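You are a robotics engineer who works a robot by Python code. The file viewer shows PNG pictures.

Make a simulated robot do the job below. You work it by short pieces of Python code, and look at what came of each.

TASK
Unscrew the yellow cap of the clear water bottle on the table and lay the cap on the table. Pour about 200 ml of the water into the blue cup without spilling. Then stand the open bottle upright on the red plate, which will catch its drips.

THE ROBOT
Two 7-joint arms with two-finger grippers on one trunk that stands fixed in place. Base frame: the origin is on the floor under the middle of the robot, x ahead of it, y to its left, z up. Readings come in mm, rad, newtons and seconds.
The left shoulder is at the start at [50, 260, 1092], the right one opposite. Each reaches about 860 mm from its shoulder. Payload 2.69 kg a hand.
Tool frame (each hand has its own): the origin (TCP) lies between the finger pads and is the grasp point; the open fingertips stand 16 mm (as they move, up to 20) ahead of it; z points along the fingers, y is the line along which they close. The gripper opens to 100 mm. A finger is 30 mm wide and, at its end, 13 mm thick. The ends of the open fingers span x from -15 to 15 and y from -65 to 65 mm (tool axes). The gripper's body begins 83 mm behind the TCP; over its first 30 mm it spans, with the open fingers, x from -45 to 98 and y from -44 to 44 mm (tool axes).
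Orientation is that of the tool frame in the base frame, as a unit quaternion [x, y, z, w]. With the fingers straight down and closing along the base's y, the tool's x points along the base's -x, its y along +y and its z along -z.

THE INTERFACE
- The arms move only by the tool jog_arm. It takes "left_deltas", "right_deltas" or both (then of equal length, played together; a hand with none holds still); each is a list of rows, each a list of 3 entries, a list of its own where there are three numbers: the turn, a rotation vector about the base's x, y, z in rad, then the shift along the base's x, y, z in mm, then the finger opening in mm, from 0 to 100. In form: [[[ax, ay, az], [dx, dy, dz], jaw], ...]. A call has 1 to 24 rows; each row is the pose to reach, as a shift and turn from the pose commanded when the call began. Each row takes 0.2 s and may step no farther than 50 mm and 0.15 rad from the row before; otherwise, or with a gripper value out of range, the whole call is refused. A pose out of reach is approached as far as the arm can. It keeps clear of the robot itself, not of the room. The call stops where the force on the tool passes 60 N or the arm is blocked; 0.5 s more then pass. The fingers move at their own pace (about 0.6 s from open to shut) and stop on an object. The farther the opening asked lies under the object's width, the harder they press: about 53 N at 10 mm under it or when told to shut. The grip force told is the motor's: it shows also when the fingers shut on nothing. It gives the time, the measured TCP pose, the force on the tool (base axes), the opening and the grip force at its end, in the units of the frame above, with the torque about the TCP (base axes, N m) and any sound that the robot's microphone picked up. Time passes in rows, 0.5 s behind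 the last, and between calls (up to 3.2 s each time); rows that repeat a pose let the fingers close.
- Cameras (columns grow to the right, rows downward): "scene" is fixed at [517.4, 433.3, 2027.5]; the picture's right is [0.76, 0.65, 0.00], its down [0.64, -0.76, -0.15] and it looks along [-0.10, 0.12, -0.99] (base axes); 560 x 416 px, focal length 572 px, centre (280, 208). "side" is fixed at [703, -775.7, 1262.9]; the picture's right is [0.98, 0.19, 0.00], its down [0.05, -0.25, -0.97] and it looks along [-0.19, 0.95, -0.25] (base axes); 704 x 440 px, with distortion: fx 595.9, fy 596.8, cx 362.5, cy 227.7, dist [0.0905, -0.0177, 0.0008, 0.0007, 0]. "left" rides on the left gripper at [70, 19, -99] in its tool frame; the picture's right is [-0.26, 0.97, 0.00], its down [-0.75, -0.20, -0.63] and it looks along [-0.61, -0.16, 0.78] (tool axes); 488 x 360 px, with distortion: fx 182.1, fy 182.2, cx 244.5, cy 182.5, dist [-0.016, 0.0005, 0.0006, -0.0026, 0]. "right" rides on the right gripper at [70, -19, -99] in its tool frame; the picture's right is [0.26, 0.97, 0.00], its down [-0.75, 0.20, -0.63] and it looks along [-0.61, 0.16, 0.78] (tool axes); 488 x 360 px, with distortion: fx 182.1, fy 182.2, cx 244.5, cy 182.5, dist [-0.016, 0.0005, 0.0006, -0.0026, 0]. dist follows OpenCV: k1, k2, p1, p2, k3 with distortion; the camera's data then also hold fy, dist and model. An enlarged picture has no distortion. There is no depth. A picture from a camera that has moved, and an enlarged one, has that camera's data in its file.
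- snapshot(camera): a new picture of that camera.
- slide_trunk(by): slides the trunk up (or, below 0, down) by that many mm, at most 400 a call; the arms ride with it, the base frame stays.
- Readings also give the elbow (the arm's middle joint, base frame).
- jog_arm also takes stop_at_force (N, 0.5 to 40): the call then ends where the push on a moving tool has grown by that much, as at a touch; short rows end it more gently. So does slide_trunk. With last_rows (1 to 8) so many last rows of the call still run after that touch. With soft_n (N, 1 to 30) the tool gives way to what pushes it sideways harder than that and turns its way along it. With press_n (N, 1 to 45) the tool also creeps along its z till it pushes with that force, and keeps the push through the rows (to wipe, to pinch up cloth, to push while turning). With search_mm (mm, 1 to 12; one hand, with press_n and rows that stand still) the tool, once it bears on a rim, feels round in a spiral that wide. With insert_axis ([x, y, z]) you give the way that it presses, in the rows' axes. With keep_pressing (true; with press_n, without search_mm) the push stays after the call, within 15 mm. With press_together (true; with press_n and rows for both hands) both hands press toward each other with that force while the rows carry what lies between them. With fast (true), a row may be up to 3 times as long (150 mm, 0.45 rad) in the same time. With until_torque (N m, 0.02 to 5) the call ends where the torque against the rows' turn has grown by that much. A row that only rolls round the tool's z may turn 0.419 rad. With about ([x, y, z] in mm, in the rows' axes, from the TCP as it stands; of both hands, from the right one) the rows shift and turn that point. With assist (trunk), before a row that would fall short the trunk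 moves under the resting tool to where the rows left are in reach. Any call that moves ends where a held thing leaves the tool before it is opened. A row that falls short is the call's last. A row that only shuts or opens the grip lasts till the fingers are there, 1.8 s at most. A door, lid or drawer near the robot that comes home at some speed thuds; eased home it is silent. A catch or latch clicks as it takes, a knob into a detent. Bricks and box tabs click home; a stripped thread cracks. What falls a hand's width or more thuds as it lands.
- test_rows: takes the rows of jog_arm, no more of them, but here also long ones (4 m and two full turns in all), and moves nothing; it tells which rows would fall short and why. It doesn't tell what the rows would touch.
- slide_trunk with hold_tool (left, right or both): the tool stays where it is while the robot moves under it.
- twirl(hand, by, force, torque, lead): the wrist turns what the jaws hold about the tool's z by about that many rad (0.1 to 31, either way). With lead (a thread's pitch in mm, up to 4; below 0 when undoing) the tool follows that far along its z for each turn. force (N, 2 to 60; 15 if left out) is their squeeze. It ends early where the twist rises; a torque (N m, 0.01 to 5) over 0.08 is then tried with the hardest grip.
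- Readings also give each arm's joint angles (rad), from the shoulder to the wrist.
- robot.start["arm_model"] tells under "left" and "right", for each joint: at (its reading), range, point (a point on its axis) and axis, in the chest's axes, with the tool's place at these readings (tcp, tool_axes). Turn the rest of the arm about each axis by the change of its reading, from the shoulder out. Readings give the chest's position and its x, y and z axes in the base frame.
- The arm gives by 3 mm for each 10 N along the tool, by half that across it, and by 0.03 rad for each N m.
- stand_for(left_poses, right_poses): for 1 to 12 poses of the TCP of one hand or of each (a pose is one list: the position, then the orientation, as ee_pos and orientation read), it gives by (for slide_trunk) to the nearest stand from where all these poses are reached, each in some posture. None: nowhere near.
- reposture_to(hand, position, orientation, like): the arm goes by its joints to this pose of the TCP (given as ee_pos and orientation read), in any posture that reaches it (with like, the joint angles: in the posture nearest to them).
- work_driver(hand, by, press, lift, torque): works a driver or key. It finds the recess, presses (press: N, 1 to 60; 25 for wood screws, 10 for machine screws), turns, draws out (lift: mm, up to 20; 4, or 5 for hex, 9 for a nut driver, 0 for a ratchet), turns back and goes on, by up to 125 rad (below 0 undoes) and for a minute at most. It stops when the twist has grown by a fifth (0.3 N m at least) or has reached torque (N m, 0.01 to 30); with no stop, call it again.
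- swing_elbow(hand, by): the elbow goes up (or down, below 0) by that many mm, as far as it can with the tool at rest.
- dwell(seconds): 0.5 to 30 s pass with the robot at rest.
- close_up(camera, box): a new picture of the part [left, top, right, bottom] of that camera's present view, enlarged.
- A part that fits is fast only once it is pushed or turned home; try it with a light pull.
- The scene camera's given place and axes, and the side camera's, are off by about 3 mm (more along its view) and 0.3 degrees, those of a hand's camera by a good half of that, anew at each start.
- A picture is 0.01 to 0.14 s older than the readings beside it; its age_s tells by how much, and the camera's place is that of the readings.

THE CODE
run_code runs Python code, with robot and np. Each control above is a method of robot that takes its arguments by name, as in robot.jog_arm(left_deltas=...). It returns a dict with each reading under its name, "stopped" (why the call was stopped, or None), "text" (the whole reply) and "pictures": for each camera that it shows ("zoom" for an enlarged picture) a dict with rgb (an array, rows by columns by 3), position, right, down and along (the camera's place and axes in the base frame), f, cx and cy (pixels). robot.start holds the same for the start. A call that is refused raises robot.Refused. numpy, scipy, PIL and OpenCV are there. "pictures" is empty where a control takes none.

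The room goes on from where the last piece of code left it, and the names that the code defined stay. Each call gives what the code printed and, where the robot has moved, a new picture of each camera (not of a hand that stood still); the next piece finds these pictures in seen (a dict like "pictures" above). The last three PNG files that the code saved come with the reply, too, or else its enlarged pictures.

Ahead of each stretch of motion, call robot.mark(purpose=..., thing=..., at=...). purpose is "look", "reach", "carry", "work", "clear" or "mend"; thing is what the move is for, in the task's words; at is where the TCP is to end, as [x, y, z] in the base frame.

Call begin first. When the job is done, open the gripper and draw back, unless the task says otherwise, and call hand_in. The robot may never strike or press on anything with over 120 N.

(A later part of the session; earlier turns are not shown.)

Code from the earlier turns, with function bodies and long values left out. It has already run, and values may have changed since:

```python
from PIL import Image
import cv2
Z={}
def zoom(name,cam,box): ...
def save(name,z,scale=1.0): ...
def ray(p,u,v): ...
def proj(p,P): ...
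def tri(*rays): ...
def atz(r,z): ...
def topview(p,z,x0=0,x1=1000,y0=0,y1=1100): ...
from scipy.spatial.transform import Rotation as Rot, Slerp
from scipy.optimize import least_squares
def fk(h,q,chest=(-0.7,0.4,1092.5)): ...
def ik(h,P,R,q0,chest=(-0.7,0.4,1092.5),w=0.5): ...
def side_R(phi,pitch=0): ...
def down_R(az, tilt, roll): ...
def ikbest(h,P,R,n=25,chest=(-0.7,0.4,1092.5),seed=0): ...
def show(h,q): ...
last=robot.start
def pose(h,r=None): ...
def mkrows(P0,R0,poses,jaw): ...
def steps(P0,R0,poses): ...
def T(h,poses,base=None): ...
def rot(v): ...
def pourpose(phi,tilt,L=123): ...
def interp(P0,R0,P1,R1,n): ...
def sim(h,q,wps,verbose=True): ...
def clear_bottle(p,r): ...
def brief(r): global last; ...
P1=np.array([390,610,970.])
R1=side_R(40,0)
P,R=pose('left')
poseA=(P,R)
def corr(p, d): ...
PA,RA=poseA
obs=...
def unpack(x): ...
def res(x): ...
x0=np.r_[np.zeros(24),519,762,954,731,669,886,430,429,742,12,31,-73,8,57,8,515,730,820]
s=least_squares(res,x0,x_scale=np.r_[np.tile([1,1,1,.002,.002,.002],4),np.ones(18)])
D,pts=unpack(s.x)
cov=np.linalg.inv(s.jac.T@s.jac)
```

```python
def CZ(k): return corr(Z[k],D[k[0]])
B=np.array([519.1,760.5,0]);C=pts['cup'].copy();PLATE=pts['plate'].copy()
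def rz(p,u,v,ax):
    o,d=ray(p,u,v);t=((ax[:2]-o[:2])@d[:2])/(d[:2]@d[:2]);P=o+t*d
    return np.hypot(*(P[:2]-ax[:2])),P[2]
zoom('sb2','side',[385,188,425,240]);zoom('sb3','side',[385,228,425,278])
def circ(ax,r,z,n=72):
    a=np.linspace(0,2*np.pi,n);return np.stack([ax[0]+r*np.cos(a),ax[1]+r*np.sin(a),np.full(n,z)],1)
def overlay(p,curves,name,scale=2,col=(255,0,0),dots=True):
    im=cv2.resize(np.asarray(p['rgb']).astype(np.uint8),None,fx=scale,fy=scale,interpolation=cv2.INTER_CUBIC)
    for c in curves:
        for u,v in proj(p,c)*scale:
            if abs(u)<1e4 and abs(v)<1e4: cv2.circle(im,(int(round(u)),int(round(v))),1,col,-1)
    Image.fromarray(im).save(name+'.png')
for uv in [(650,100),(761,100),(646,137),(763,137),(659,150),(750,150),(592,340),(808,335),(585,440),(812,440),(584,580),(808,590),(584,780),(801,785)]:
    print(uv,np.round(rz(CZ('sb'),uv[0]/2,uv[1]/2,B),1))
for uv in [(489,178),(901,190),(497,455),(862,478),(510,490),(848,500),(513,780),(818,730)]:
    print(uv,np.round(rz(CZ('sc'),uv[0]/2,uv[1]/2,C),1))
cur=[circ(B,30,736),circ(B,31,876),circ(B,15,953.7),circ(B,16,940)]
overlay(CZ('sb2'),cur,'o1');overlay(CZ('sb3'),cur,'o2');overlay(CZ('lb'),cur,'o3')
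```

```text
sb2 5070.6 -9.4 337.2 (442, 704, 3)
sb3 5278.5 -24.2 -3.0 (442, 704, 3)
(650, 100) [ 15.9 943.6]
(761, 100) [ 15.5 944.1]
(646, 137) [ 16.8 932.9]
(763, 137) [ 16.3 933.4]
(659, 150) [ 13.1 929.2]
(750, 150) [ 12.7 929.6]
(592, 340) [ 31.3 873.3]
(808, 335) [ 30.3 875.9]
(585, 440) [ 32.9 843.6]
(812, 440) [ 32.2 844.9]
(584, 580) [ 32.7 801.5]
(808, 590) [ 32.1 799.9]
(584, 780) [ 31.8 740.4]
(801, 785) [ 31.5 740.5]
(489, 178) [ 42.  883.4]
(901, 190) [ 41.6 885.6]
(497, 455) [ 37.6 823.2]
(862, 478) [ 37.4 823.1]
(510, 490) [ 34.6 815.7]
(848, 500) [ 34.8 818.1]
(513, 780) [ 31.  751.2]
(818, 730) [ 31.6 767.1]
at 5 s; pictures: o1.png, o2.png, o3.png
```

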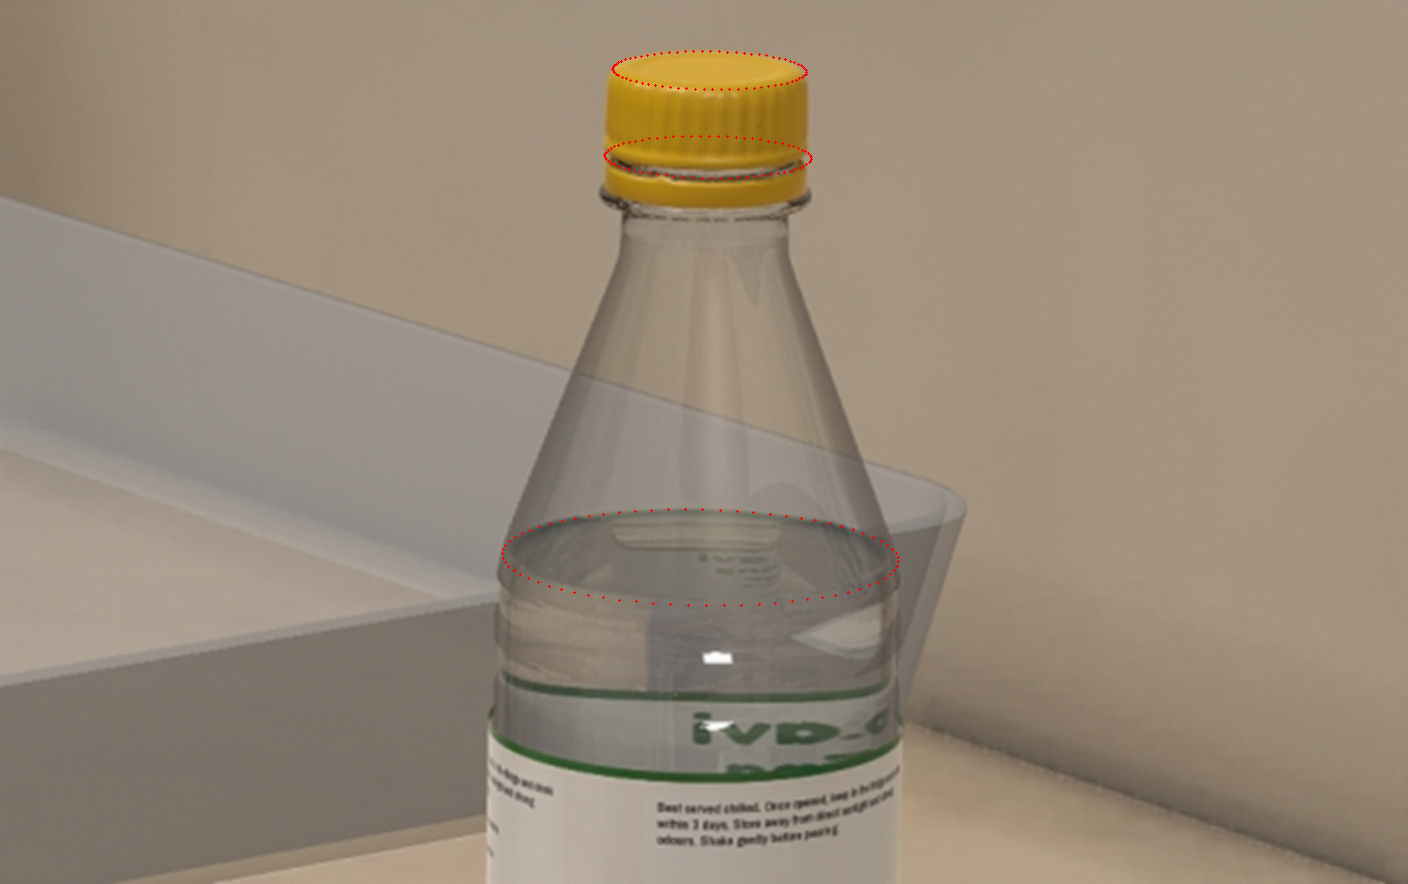

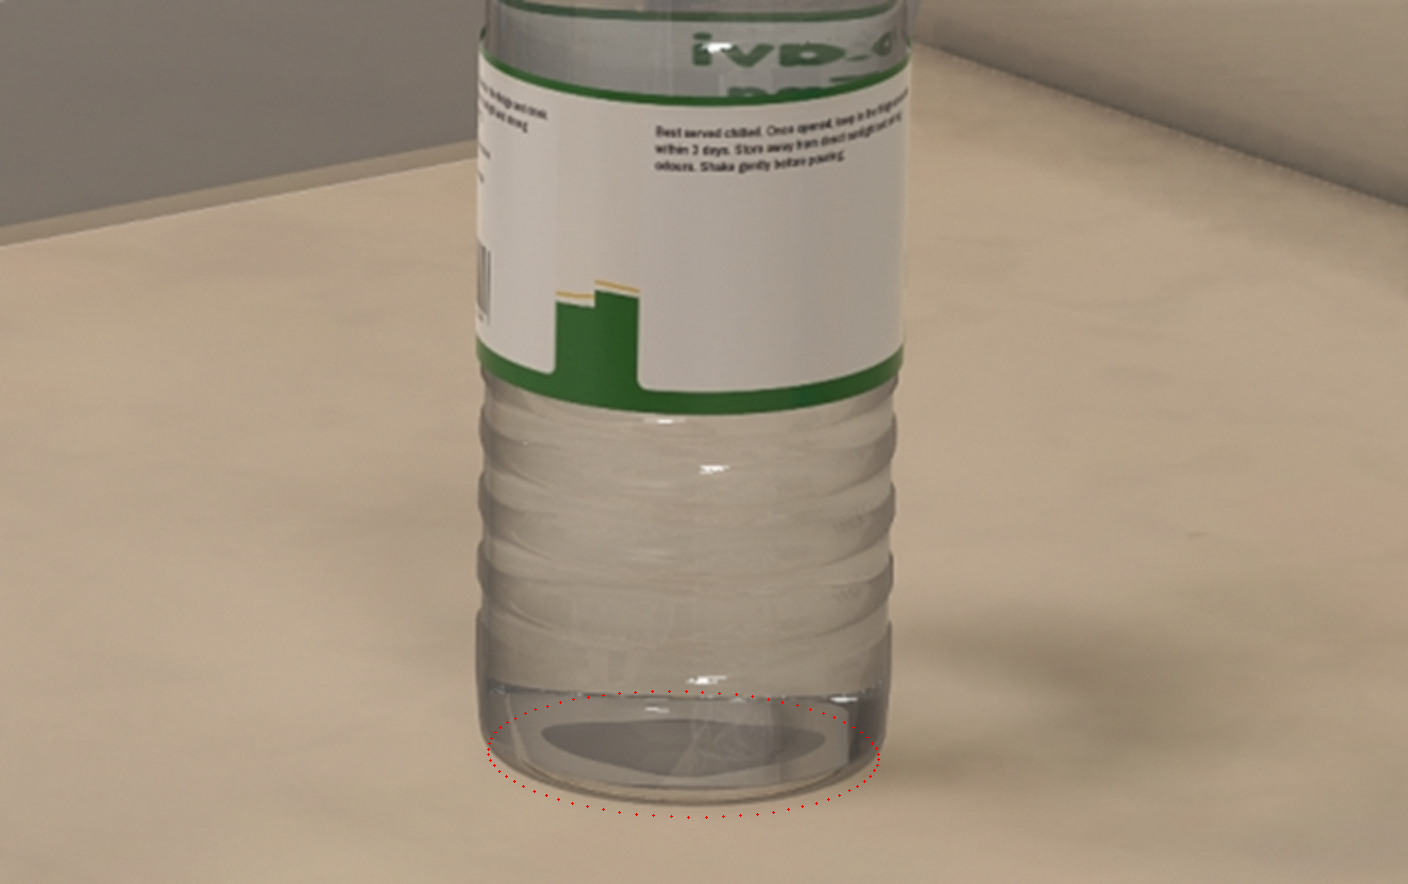

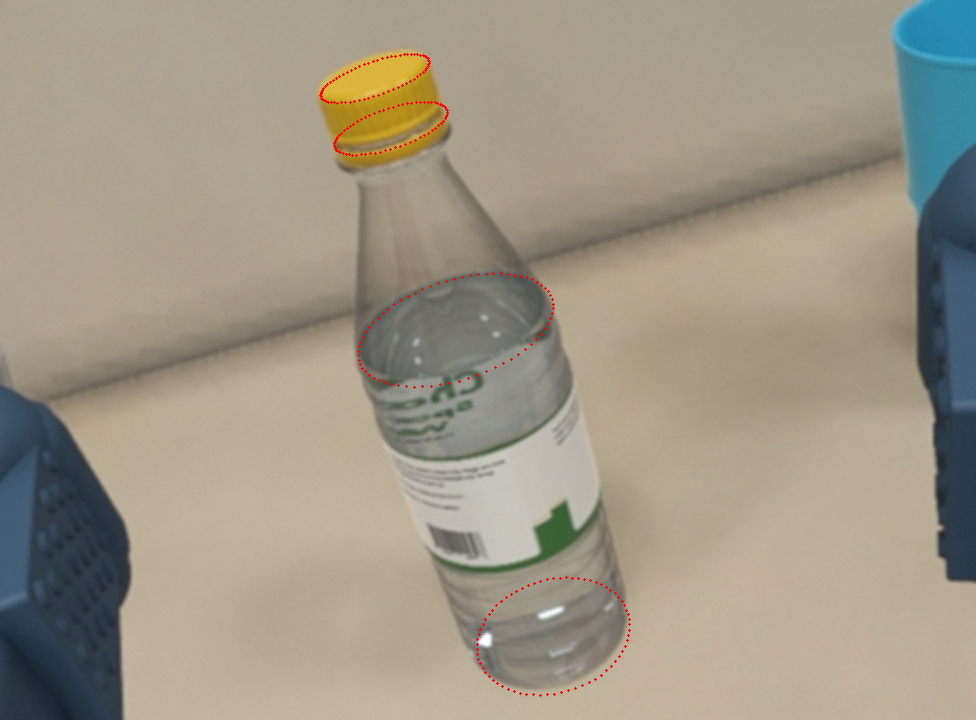

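```python
TZ=738.
def ease(n):
    s=np.linspace(0,1,n+1)[1:];return s*s*(3-2*s)
def bez(pts_,s):
    p=[np.array(a,float) for a in pts_]
    while len(p)>1: p=[a*(1-s)+b*s for a,b in zip(p[:-1],p[1:])]
    return p[0]
def slerp(R0,R1,s): return rot(Rot.from_matrix(R1@R0.T).as_rotvec()*s)@R0
Rg=side_R(40);G=B+[0,0,833]+3*Rg[:,2]
P0,R0=pose('left')
app=[(bez([P0,G-150*Rg[:,2]+[0,0,25],G-100*Rg[:,2],G],s),slerp(R0,Rg,s)) for s in ease(13)]
d,a=steps(P0,R0,app);print(d)
for p,r in app: print((p-G)@Rg)
U=np.array([445,140,875.])
rest=[(G+[-20,-40,50],Rg),(np.array([470,450,885.]),side_R(10)),(U,side_R(-30)),(np.array([500,480,885.]),side_R(10)),(np.array([600,720,885.]),side_R(45)),pourpose(45,50),pourpose(45,92),pourpose(45,45),(np.array([580,700,885.]),side_R(40)),(np.array([430,430,840.]),side_R(5)),(np.array([350,425,850.]),side_R(5))]
print(T('left',app+rest))
```

```text
[ 6.3 16.7 23.6 26.9 27.5 26.8 25.8 25.2 24.5 22.9 19.5 13.5  5. ]
[ 130.6   29.3 -196.8]
[ 115.9   25.3 -189.8]
[  95.6   20.  -179.1]
[  73.3   14.3 -165.2]
[  52.     9.3 -148.5]
[  33.9    5.4 -129.2]
[  20.     2.7 -107.6]
[ 10.4   1.1 -84.4]
[  4.5   0.4 -60.7]
[  1.5   0.1 -37.9]
[  0.3   0.  -18.5]
[ 0.  0. -5.]
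[0. 0. 0.]
every row is in reach
at 5 s; pictures: scene, side
```

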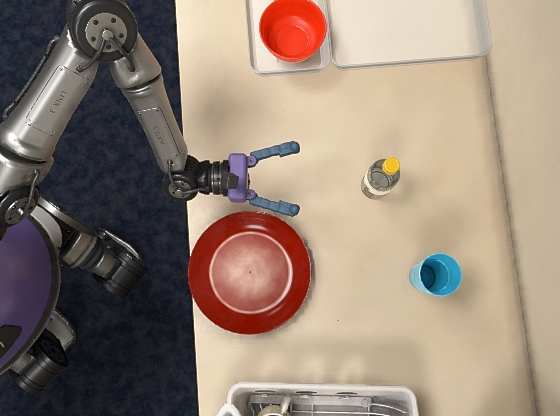

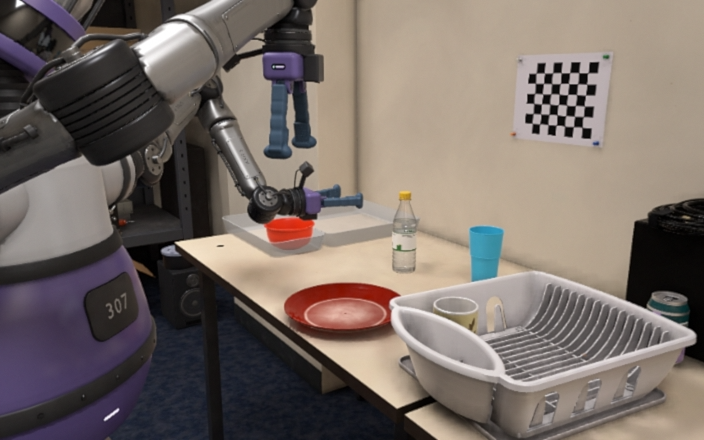

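```python
robot.mark(purpose='reach',thing='clear water bottle',at=G.tolist())
r=robot.jog_arm(left_deltas=mkrows(P0,R0,app,100));brief(r)
print(G,Rot.from_matrix(pose('left')[1]@Rg.T).as_rotvec()*1000)
zoom('tg2','scene',[300,130,420,225]);zoom('lg2','left',[100,0,400,300])
save('tg2',Z['tg2'],2);save('lg2',Z['lg2'],2)
```

```text
time_s: 7.9
left_ee_pos: [522.9, 762.3, 834.1]
left_orientation: [0.665, 0.243, 0.665, -0.24]
left_ft_force: [0.4, 0.0, 0.5]
left_moment: [0.0, -0.01, 0.02]
left_gripper_width: 99.9
left_grip_force: 0.1
left_joint angles: [0.295, 1.283, -0.77, 1.244, -0.808, -0.738, -0.745]
left_elbow: [94.9, 573.3, 995.3]
right_ee_pos: [445.9, 32.6, 1166.5]
right_orientation: [0.0, 1.0, 0.001, 0.0]
right_ft_force: [-0.5, 0.2, -0.5]
right_moment: [-0.03, 0.01, 0.01]
right_gripper_width: 100.0
right_grip_force: 0.0
right_joint angles: [1.984, -0.002, -1.246, 1.168, -1.285, 2.011, -1.838]
right_elbow: [347.3, -243.3, 1229.3]
left joints allow a turn about the tool's z of: [2.269, -6.283]
trunk travel left (down, up): [-150.0, 173.0]
chest position: [-0.7, 0.4, 1092.6]
chest axes: [[1.0, 0.0, 0.0], [0.0, 1.0, 0.0], [0.0, 0.0, 1.0]]
[521.4 762.4 833. ] [-4.  -1.5 -1.4]
tg2 2502.5 -70.3 341.6 (416, 560, 3)
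lg2 211.9 235.3 219.8 (360, 488, 3)
at 8 s; pictures: scene, left, side, tg2.png, lg2.png
```

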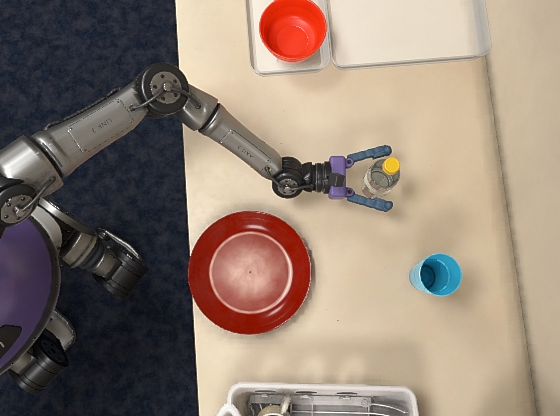

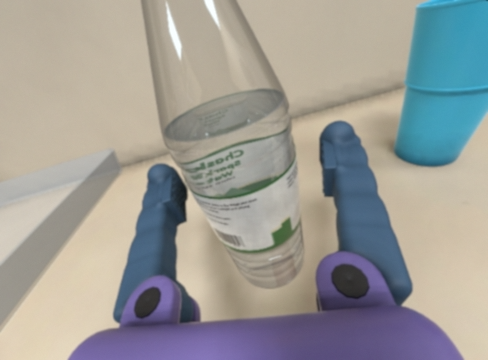

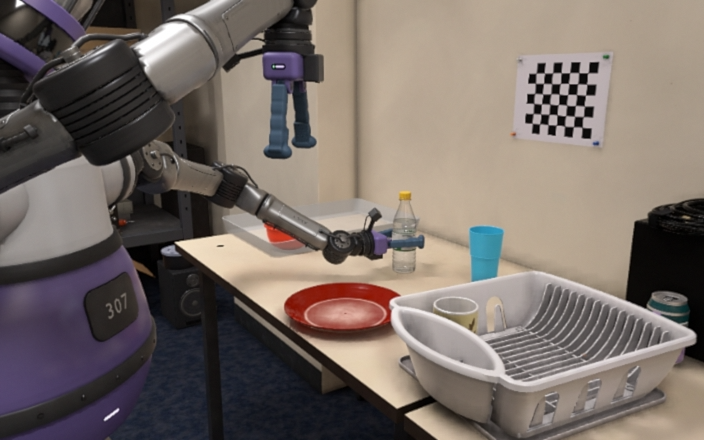

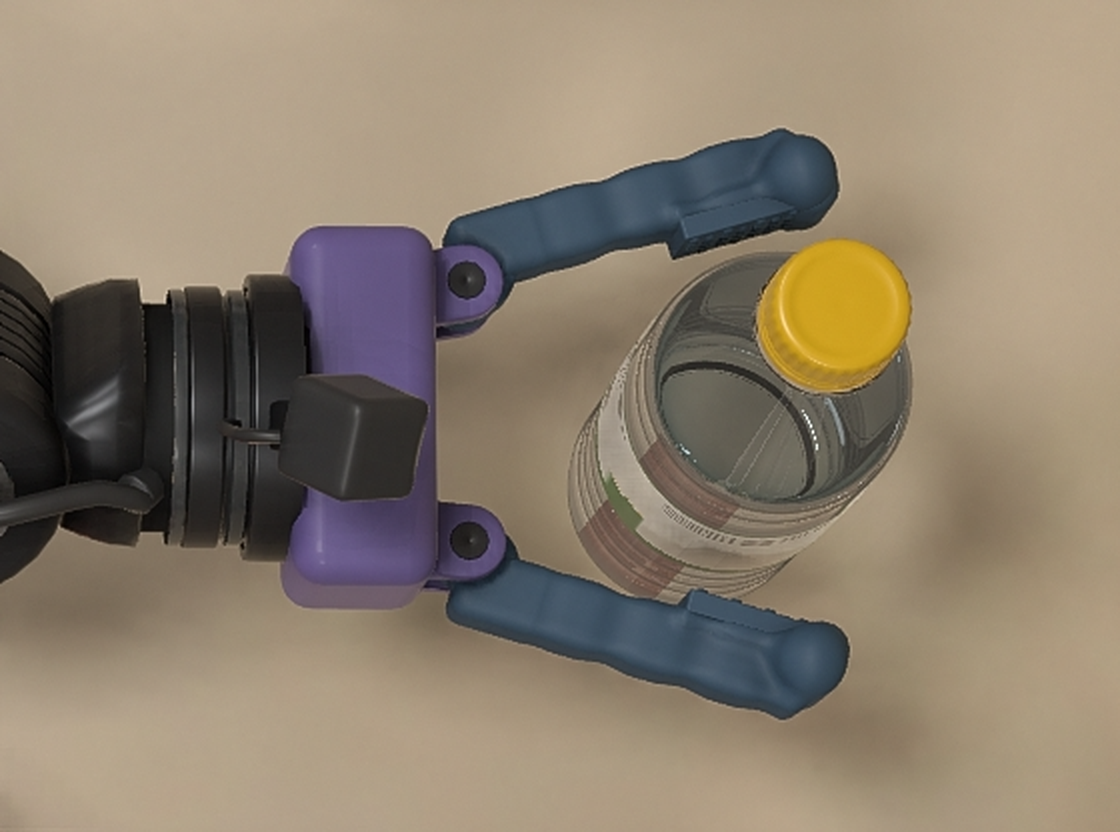

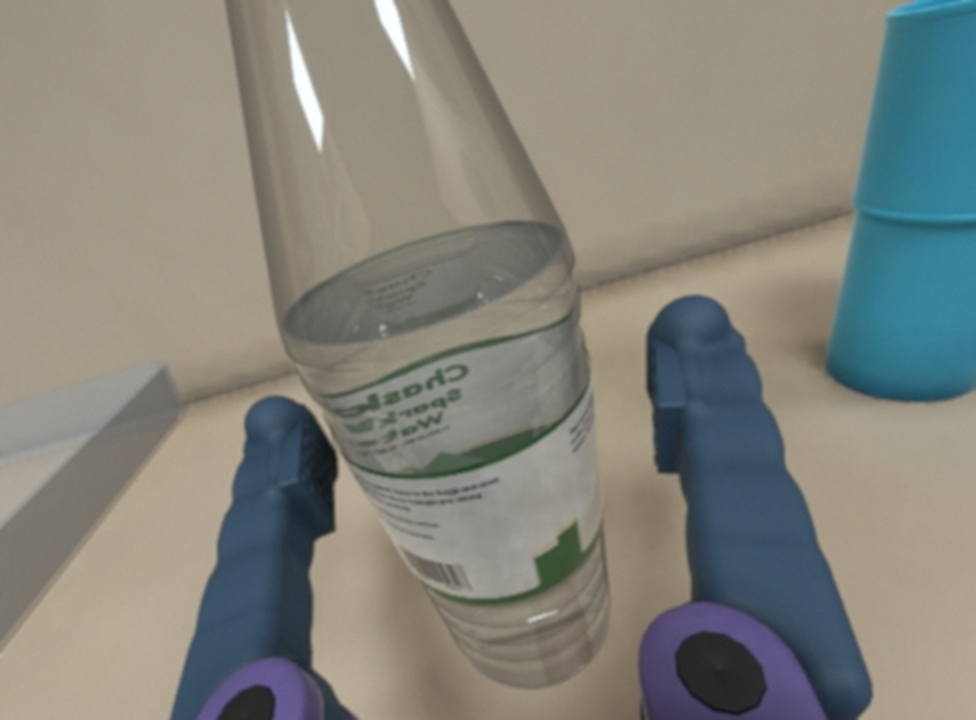

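```python
CMD={'left':(P1+(G-P0),(Rg@R0.T)@R1),'right':pose('right')}
JAW={'left':100,'right':100}
def go(left=None,right=None,jl=None,jr=None,**kw):
    args={}
    for h,ps,j in(('left',left,jl),('right',right,jr)):
        if ps is not None:
            if j is None: j=JAW[h]
            args[h+'_deltas']=mkrows(*CMD[h],ps,j)
    r=robot.jog_arm(**args,**kw)
    global last
    last={**last,**r}
    for h,ps,j in(('left',left,jl),('right',right,jr)):
        if ps is not None:
            if j is not None: JAW[h]=j[-1] if hasattr(j,'__len__') else j
            CMD[h]=(np.array(ps[-1][0],float),ps[-1][1]) if not r['stopped'] else pose(h)
    return r
def short(r,hs=('left','right')):
    out=[l for l in r['text'].split('\n') if not any(l.startswith(k) for k in('trunk travel','chest axes')) and not any(l.startswith(h) for h in('left','right') if h not in hs)]
    print('stopped:',r['stopped']);print('\n'.join(out))
r=go(left=[(G,Rg)]*5,jl=[80,68,57,57,57]);short(r,['left'])
zoom('tg2','scene',[300,130,420,225]);save('tg2',Z['tg2'],2)
```

```text
stopped: None
time_s: 9.4
left_ee_pos: [522.5, 762.1, 833.0]
left_orientation: [0.665, 0.242, 0.665, -0.241]
left_ft_force: [1.7, -0.8, 0.8]
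left_mean force: [0.47, -0.66, 0.41]
left_moment: [0.05, 0.05, -0.01]
left_gripper_width: 60.7
left_grip_force: 15.9
left_joint angles: [0.29, 1.288, -0.77, 1.246, -0.81, -0.74, -0.738]
left_elbow: [92.8, 574.7, 995.5]
left joints allow a turn about the tool's z of: [2.269, -6.283]
chest position: [-0.7, 0.3, 1092.6]
tg2 2502.5 -70.3 341.6 (416, 560, 3)
at 9 s; pictures: scene, left, side, tg2.png
```

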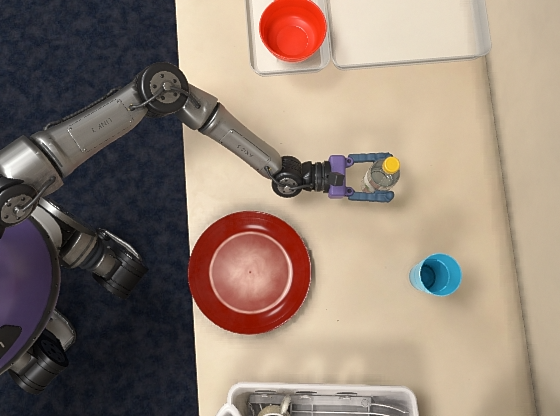

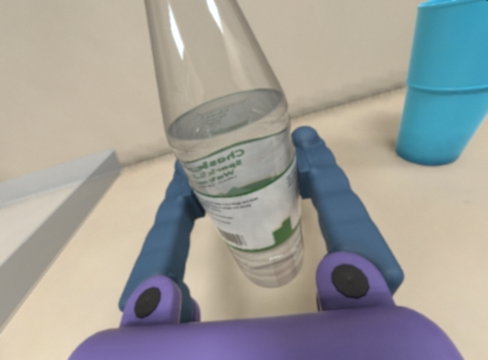

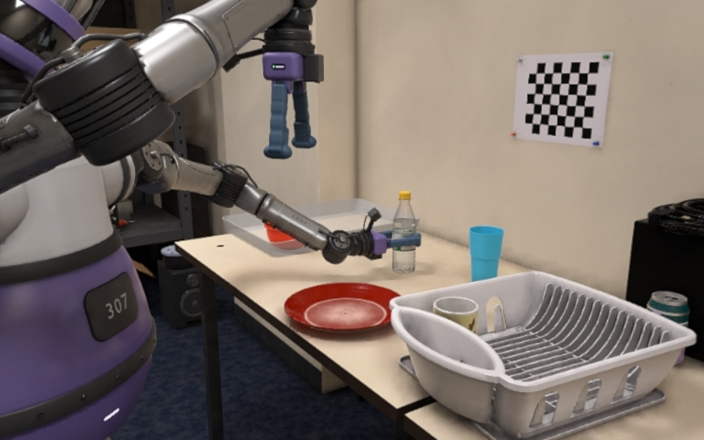

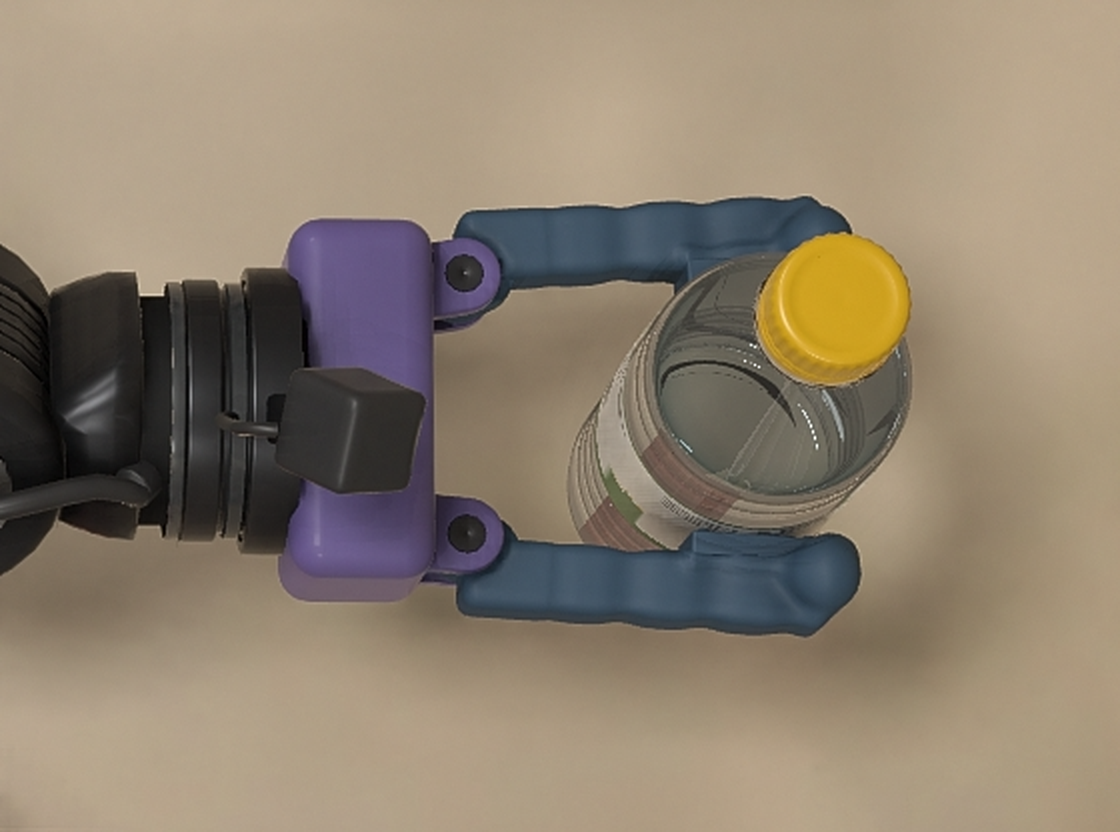

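```python
U=np.array([440,140,880.]);RU=side_R(-30)
CAPT=np.array([953.7-833.0,0,-3.7])  # cap top in left tool frame
def arclen_path(ctrl,ss):
    t=np.linspace(0,1,400);Pp=np.array([bez(ctrl,a) for a in t]);L=np.r_[0,np.cumsum(np.linalg.norm(np.diff(Pp,axis=0),axis=1))];L/=L[-1]
    return [bez(ctrl,np.interp(s,L,t)) for s in ss]
ss=ease(23)
pl=arclen_path([G,G+[0,0,70],G+[-50,-60,65],[425,480,890],U],ss)
left=[(G,Rg)]+[(p,side_R(40-70*np.clip((s-0.05)/0.95,0,1))) for p,s in zip(pl,ss)]
capU=U+RU@CAPT
Pr0,Rr0=CMD['right'];Rr1=rot([0,0,-2.0])@np.diag([-1,1,-1.])
Pr1=capU+[0,0,62]
right=[(Pr0,Rr0)]+[(bez([Pr0,np.r_[Pr1[:2],1130],Pr1],s),slerp(Rr0,Rr1,s)) for s in ss]
print(steps(*CMD['left'],left),steps(*CMD['right'],right)[1].max())
for p,_ in left[::2]:print(p,end=' ')
t=robot.test_rows(left_deltas=mkrows(*CMD['left'],left,52),right_deltas=mkrows(*CMD['right'],right,60));print(t['text'])
if 'every row' in t['text']:
    robot.mark(purpose='carry',thing='clear water bottle',at=U.tolist())
    r=go(left=left,right=right,jl=52,jr=[100]*10+list(np.linspace(100,60,9))+[60]*5);short(r)
```

```text
(array([ 0. ,  3.7, 10.5, 16.6, 22.1, 27.2, 31.5, 35.1, 38. , 40.3, 42. ,
       42.9, 43.3, 42.9, 42. , 40.3, 38. , 35.1, 31.5, 27.2, 22.3, 16.8,
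       10.5,  3.7]), array([0. , 0. , 0. , 0. , 0. , 0.1, 0.1, 0.1, 0.1, 0.1, 0.1, 0.1, 0.1,
       0.1, 0.1, 0.1, 0.1, 0.1, 0.1, 0.1, 0. , 0. , 0. , 0. ])) 0.1303526349288244
[521.4 762.4 833. ] [520.5 761.3 847.1] [508.8 740.3 876.1] [488.7 687.1 889.2] [470.3 616.5 892.2] [455.9 535.5 891.5] [445.8 449.9 889.4] [440.  365.2 886.8] [437.6 286.9 884.4] [437.7 220.4 882.4] [438.8 170.9 880.9] [439.8 143.7 880.1] every row is in reach
stopped: None
time_s: 14.8
left_ee_pos: [440.8, 140.0, 880.1]
left_orientation: [0.683, -0.186, 0.682, 0.181]
left_ft_force: [0.6, 0.6, -5.2]
left_moment: [0.01, 0.02, 0.01]
left_gripper_width: 59.1
left_grip_force: 32.9
left_joint angles: [0.311, 0.997, -1.04, 2.304, -0.904, -0.623, -1.492]
left_elbow: [119.7, 528.1, 911.6]
right_ee_pos: [436.0, 141.1, 1062.2]
right_orientation: [0.842, 0.539, 0.0, -0.001]
right_ft_force: [-1.3, -1.2, 1.2]
right_moment: [0.02, -0.01, 0.01]
right_gripper_width: 60.0
right_grip_force: 0.0
right_joint angles: [2.154, -0.26, -1.805, 1.049, -0.892, 1.548, 0.093]
right_elbow: [314.1, -154.7, 1267.6]
left joints allow a turn about the tool's z of: [1.745, -5.76]
right joints allow a turn about the tool's z of: [2.269, -3.142]
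chest position: [-0.1, 0.2, 1093.5]
at 15 s; pictures: scene, right, left, side
```

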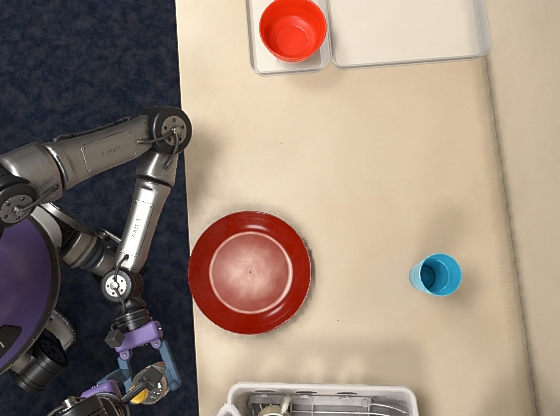

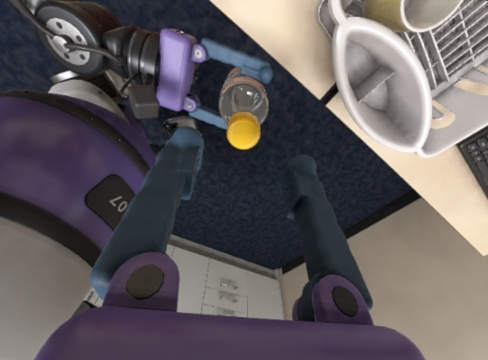

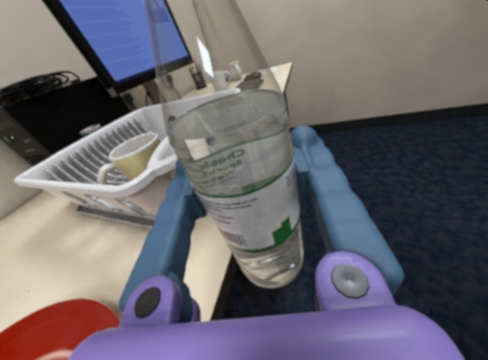

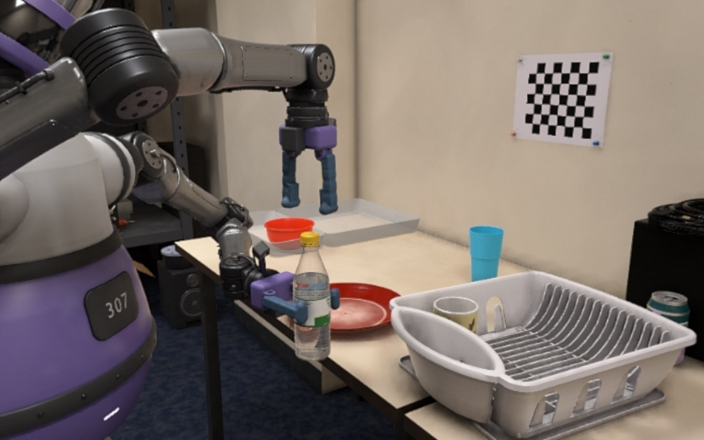

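```python
zoom('rc','right',[160,60,330,220]);zoom('su','side',[265,160,355,275]);zoom('tu','scene',[95,325,195,416])
PL_,RL_=pose('left');PR_,RR_=pose('right');poseRB=(PR_,RR_)
capP=PL_+RL_@CAPT;print(capP)
cur=[circ(capP,15.5,capP[2]-1),[capP],circ(capP,15.7,capP[2]-12.4)]
for k in('rc','su','tu'):
    overlay(CZ(k),cur+[[PR_+RR_@[0,0,20]]],'o'+k);print(k,proj(CZ(k),capP)*2)
```

```text
rc 404.4 241.6 275.8 (360, 488, 3)
su 2295.0 553.7 259.9 (442, 704, 3)
tu 2612.5 897.1 -534.9 (416, 560, 3)
[ 437.5  141.  1000.8]
rc [[490.4 330.9]]
su [[708.3 572.5]]
tu [[486.8 648.2]]
at 15 s; pictures: orc.png, osu.png, otu.png
```

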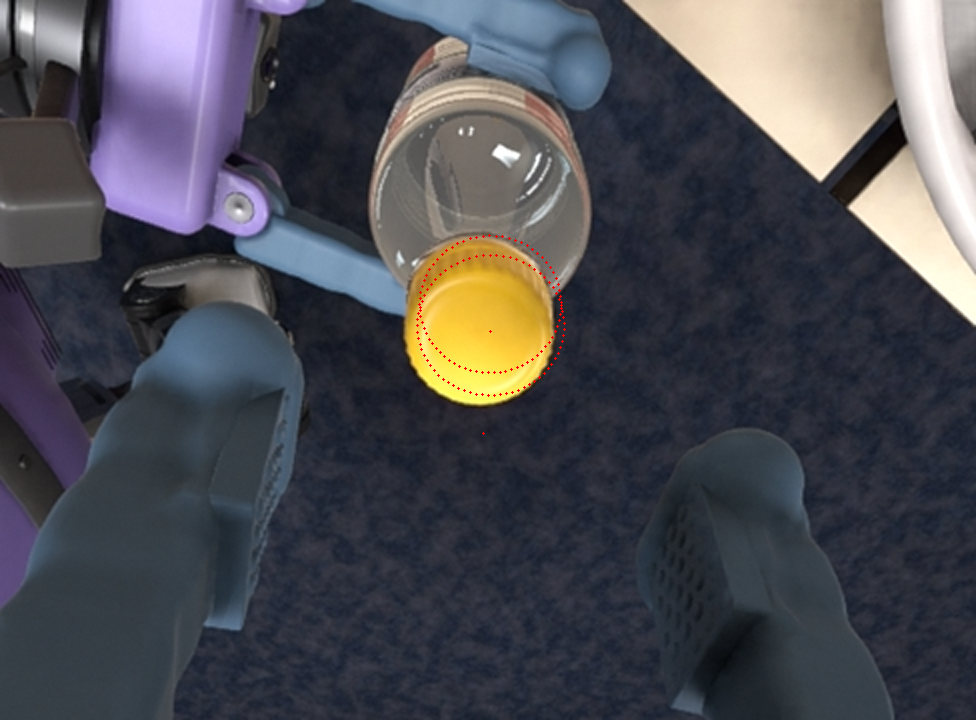

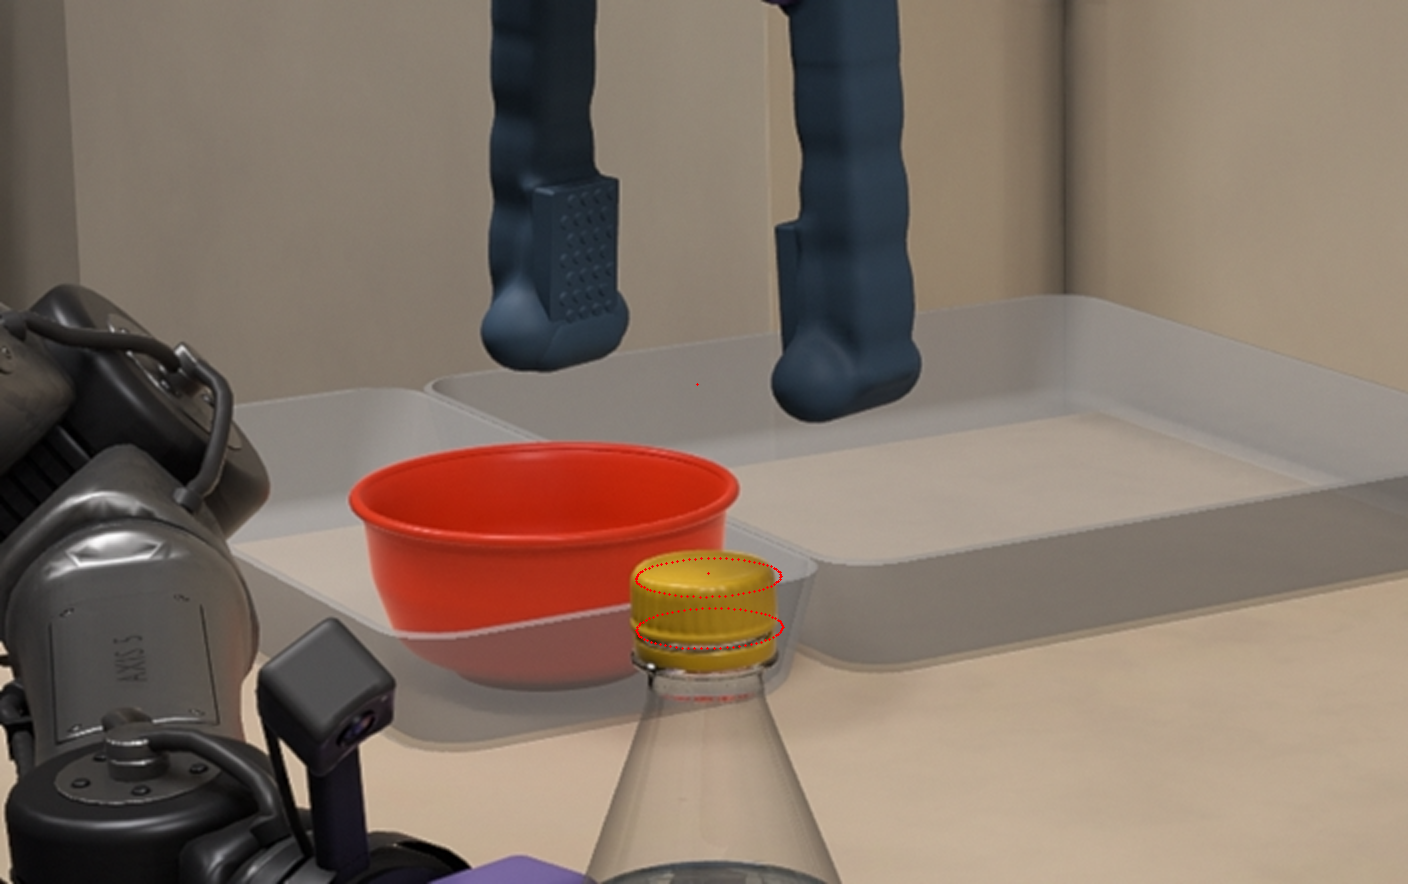

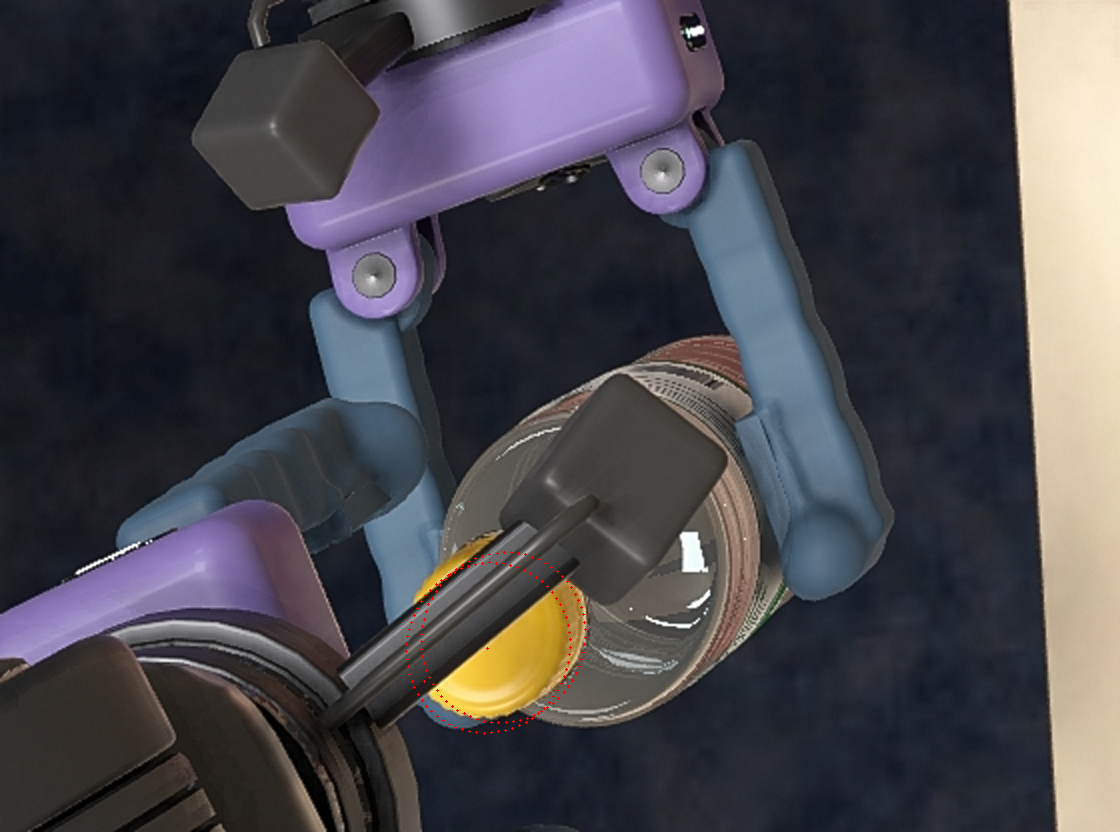

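```python
zoom('rh','right',[90,120,380,330]);save('rh',Z['rh'],2)
print(tri(ray(CZ('rc'),480/2,341/2),ray(CZ('su'),704/2,567/2),ray(CZ('tu'),492/2,632/2)))
hp=np.array([10.7,32.1,-73.3])
print(proj(CZ('rh'),[PR_+RR_@hp,PR_+RR_@(hp*[1,-1,1])])*2)
for k in ('tu','rc'): print(k,proj(CZ(k),[PL_+RL_@hp,PL_+RL_@(hp*[1,-1,1])])*2)
```

```text
rh 300.6 257.9 107.8 (360, 488, 3)
(array([ 436. ,  142. , 1002.1]), [2.264105457532072, 0.48293113226251033, 2.045153997949801])
[[832.2 559.6]
 [201.4 483.7]]
tu [[375.8 286.2]
 [664.6 182. ]]
rc [[249.  203.2]
 [290.  -27.6]]
at 15 s; pictures: rh.png
```

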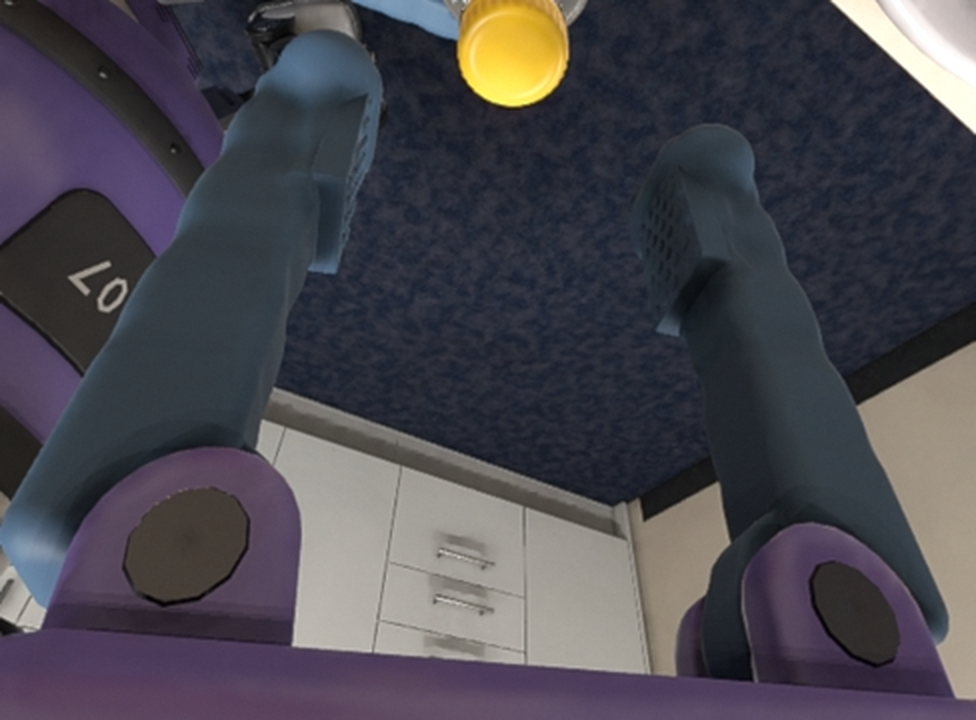

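```python
for k,(P,R) in (('rh',poseRB),('rc',poseRB),('lp',poseA),('rr',pose('right',robot.start))):
    p=Z[k];print(k,np.round((p['position']-P)@R,2).tolist(),np.round(p['right']@R,4).tolist(),np.round(p['along']@R,4).tolist())
p=seen['right'];print((p['position']-PR_)@RR_, (r['pictures']['right']['position']-PR_)@RR_)
print(s.x[33:39] if hasattr(s,'x') else None)
print(proj(CZ('lp'),[PA+RA@hp,PA+RA@(hp*[1,-1,1])])*2)
print(proj(Z['lp'],[PA+RA@hp,PA+RA@(hp*[1,-1,1])])*2)
print(proj(Z['rh'],[PR_+RR_@hp,PR_+RR_@(hp*[1,-1,1])])*2)
```

```text
rh [68.11, -18.19, -99.2] [0.258, 0.9662, -0.0009] [-0.6084, 0.1632, 0.7767]
rc [68.11, -18.19, -99.2] [0.258, 0.9662, -0.0009] [-0.6084, 0.1632, 0.7767]
lp [70.34, 19.52, -96.85] [-0.2556, 0.9667, -0.0021] [-0.6073, -0.1588, 0.7785]
rr [71.2, -19.9, -98.84] [0.2564, 0.9666, 0.0018] [-0.6086, 0.1599, 0.7772]
Traceback (most recent call last):
  File "code23", line 3, in <module>
    p=seen['right'];print((p['position']-PR_)@RR_, (r['pictures']['right']['position']-PR_)@RR_)
                                                    ~~~~~~~~~~~~~^^^^^^^^^
KeyError: 'right'
at 15 s; pictures: none, as the robot has not moved
```

```python
Pc,Rc=CMD['right'];Pg=np.array([436.8,141.9,1006.7])
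robot.mark(purpose='reach',thing='yellow cap',at=Pg.tolist())
r=go(right=[(Pc+(Pg-Pc)*s,Rc) for s in ease(6)],jr=[60,56,52,48,44,44]);short(r)
zoom('rc','right',[160,90,330,250]);zoom('su','side',[280,205,340,265])
save('rc',Z['rc'],2);save('su',Z['su'],2)
```

```text
stopped: None
time_s: 16.4
left_ee_pos: [440.7, 140.1, 880.2]
left_orientation: [0.683, -0.185, 0.683, 0.181]
left_ft_force: [0.3, 0.3, -4.4]
left_moment: [0.0, -0.04, 0.02]
left_gripper_width: 59.1
left_grip_force: 32.4
left_joint angles: [0.311, 0.998, -1.04, 2.304, -0.904, -0.623, -1.492]
left_elbow: [119.7, 528.1, 911.6]
right_ee_pos: [435.7, 141.9, 1004.7]
right_orientation: [0.842, 0.539, 0.0, 0.0]
right_ft_force: [-0.4, -0.7, -0.7]
right_moment: [0.0, 0.05, -0.01]
right_gripper_width: 43.7
right_grip_force: 0.0
right_joint angles: [2.08, -0.251, -1.855, 1.141, -0.944, 1.438, 0.138]
right_elbow: [327.7, -159.7, 1241.4]
right joints allow a turn about the tool's z of: [2.094, -3.142]
chest position: [-0.2, 0.2, 1093.5]
rc 405.7 241.7 208.2 (360, 488, 3)
su 4398.7 738.9 167.0 (442, 704, 3)
at 16 s; pictures: scene, right, side, rc.png, su.png
```

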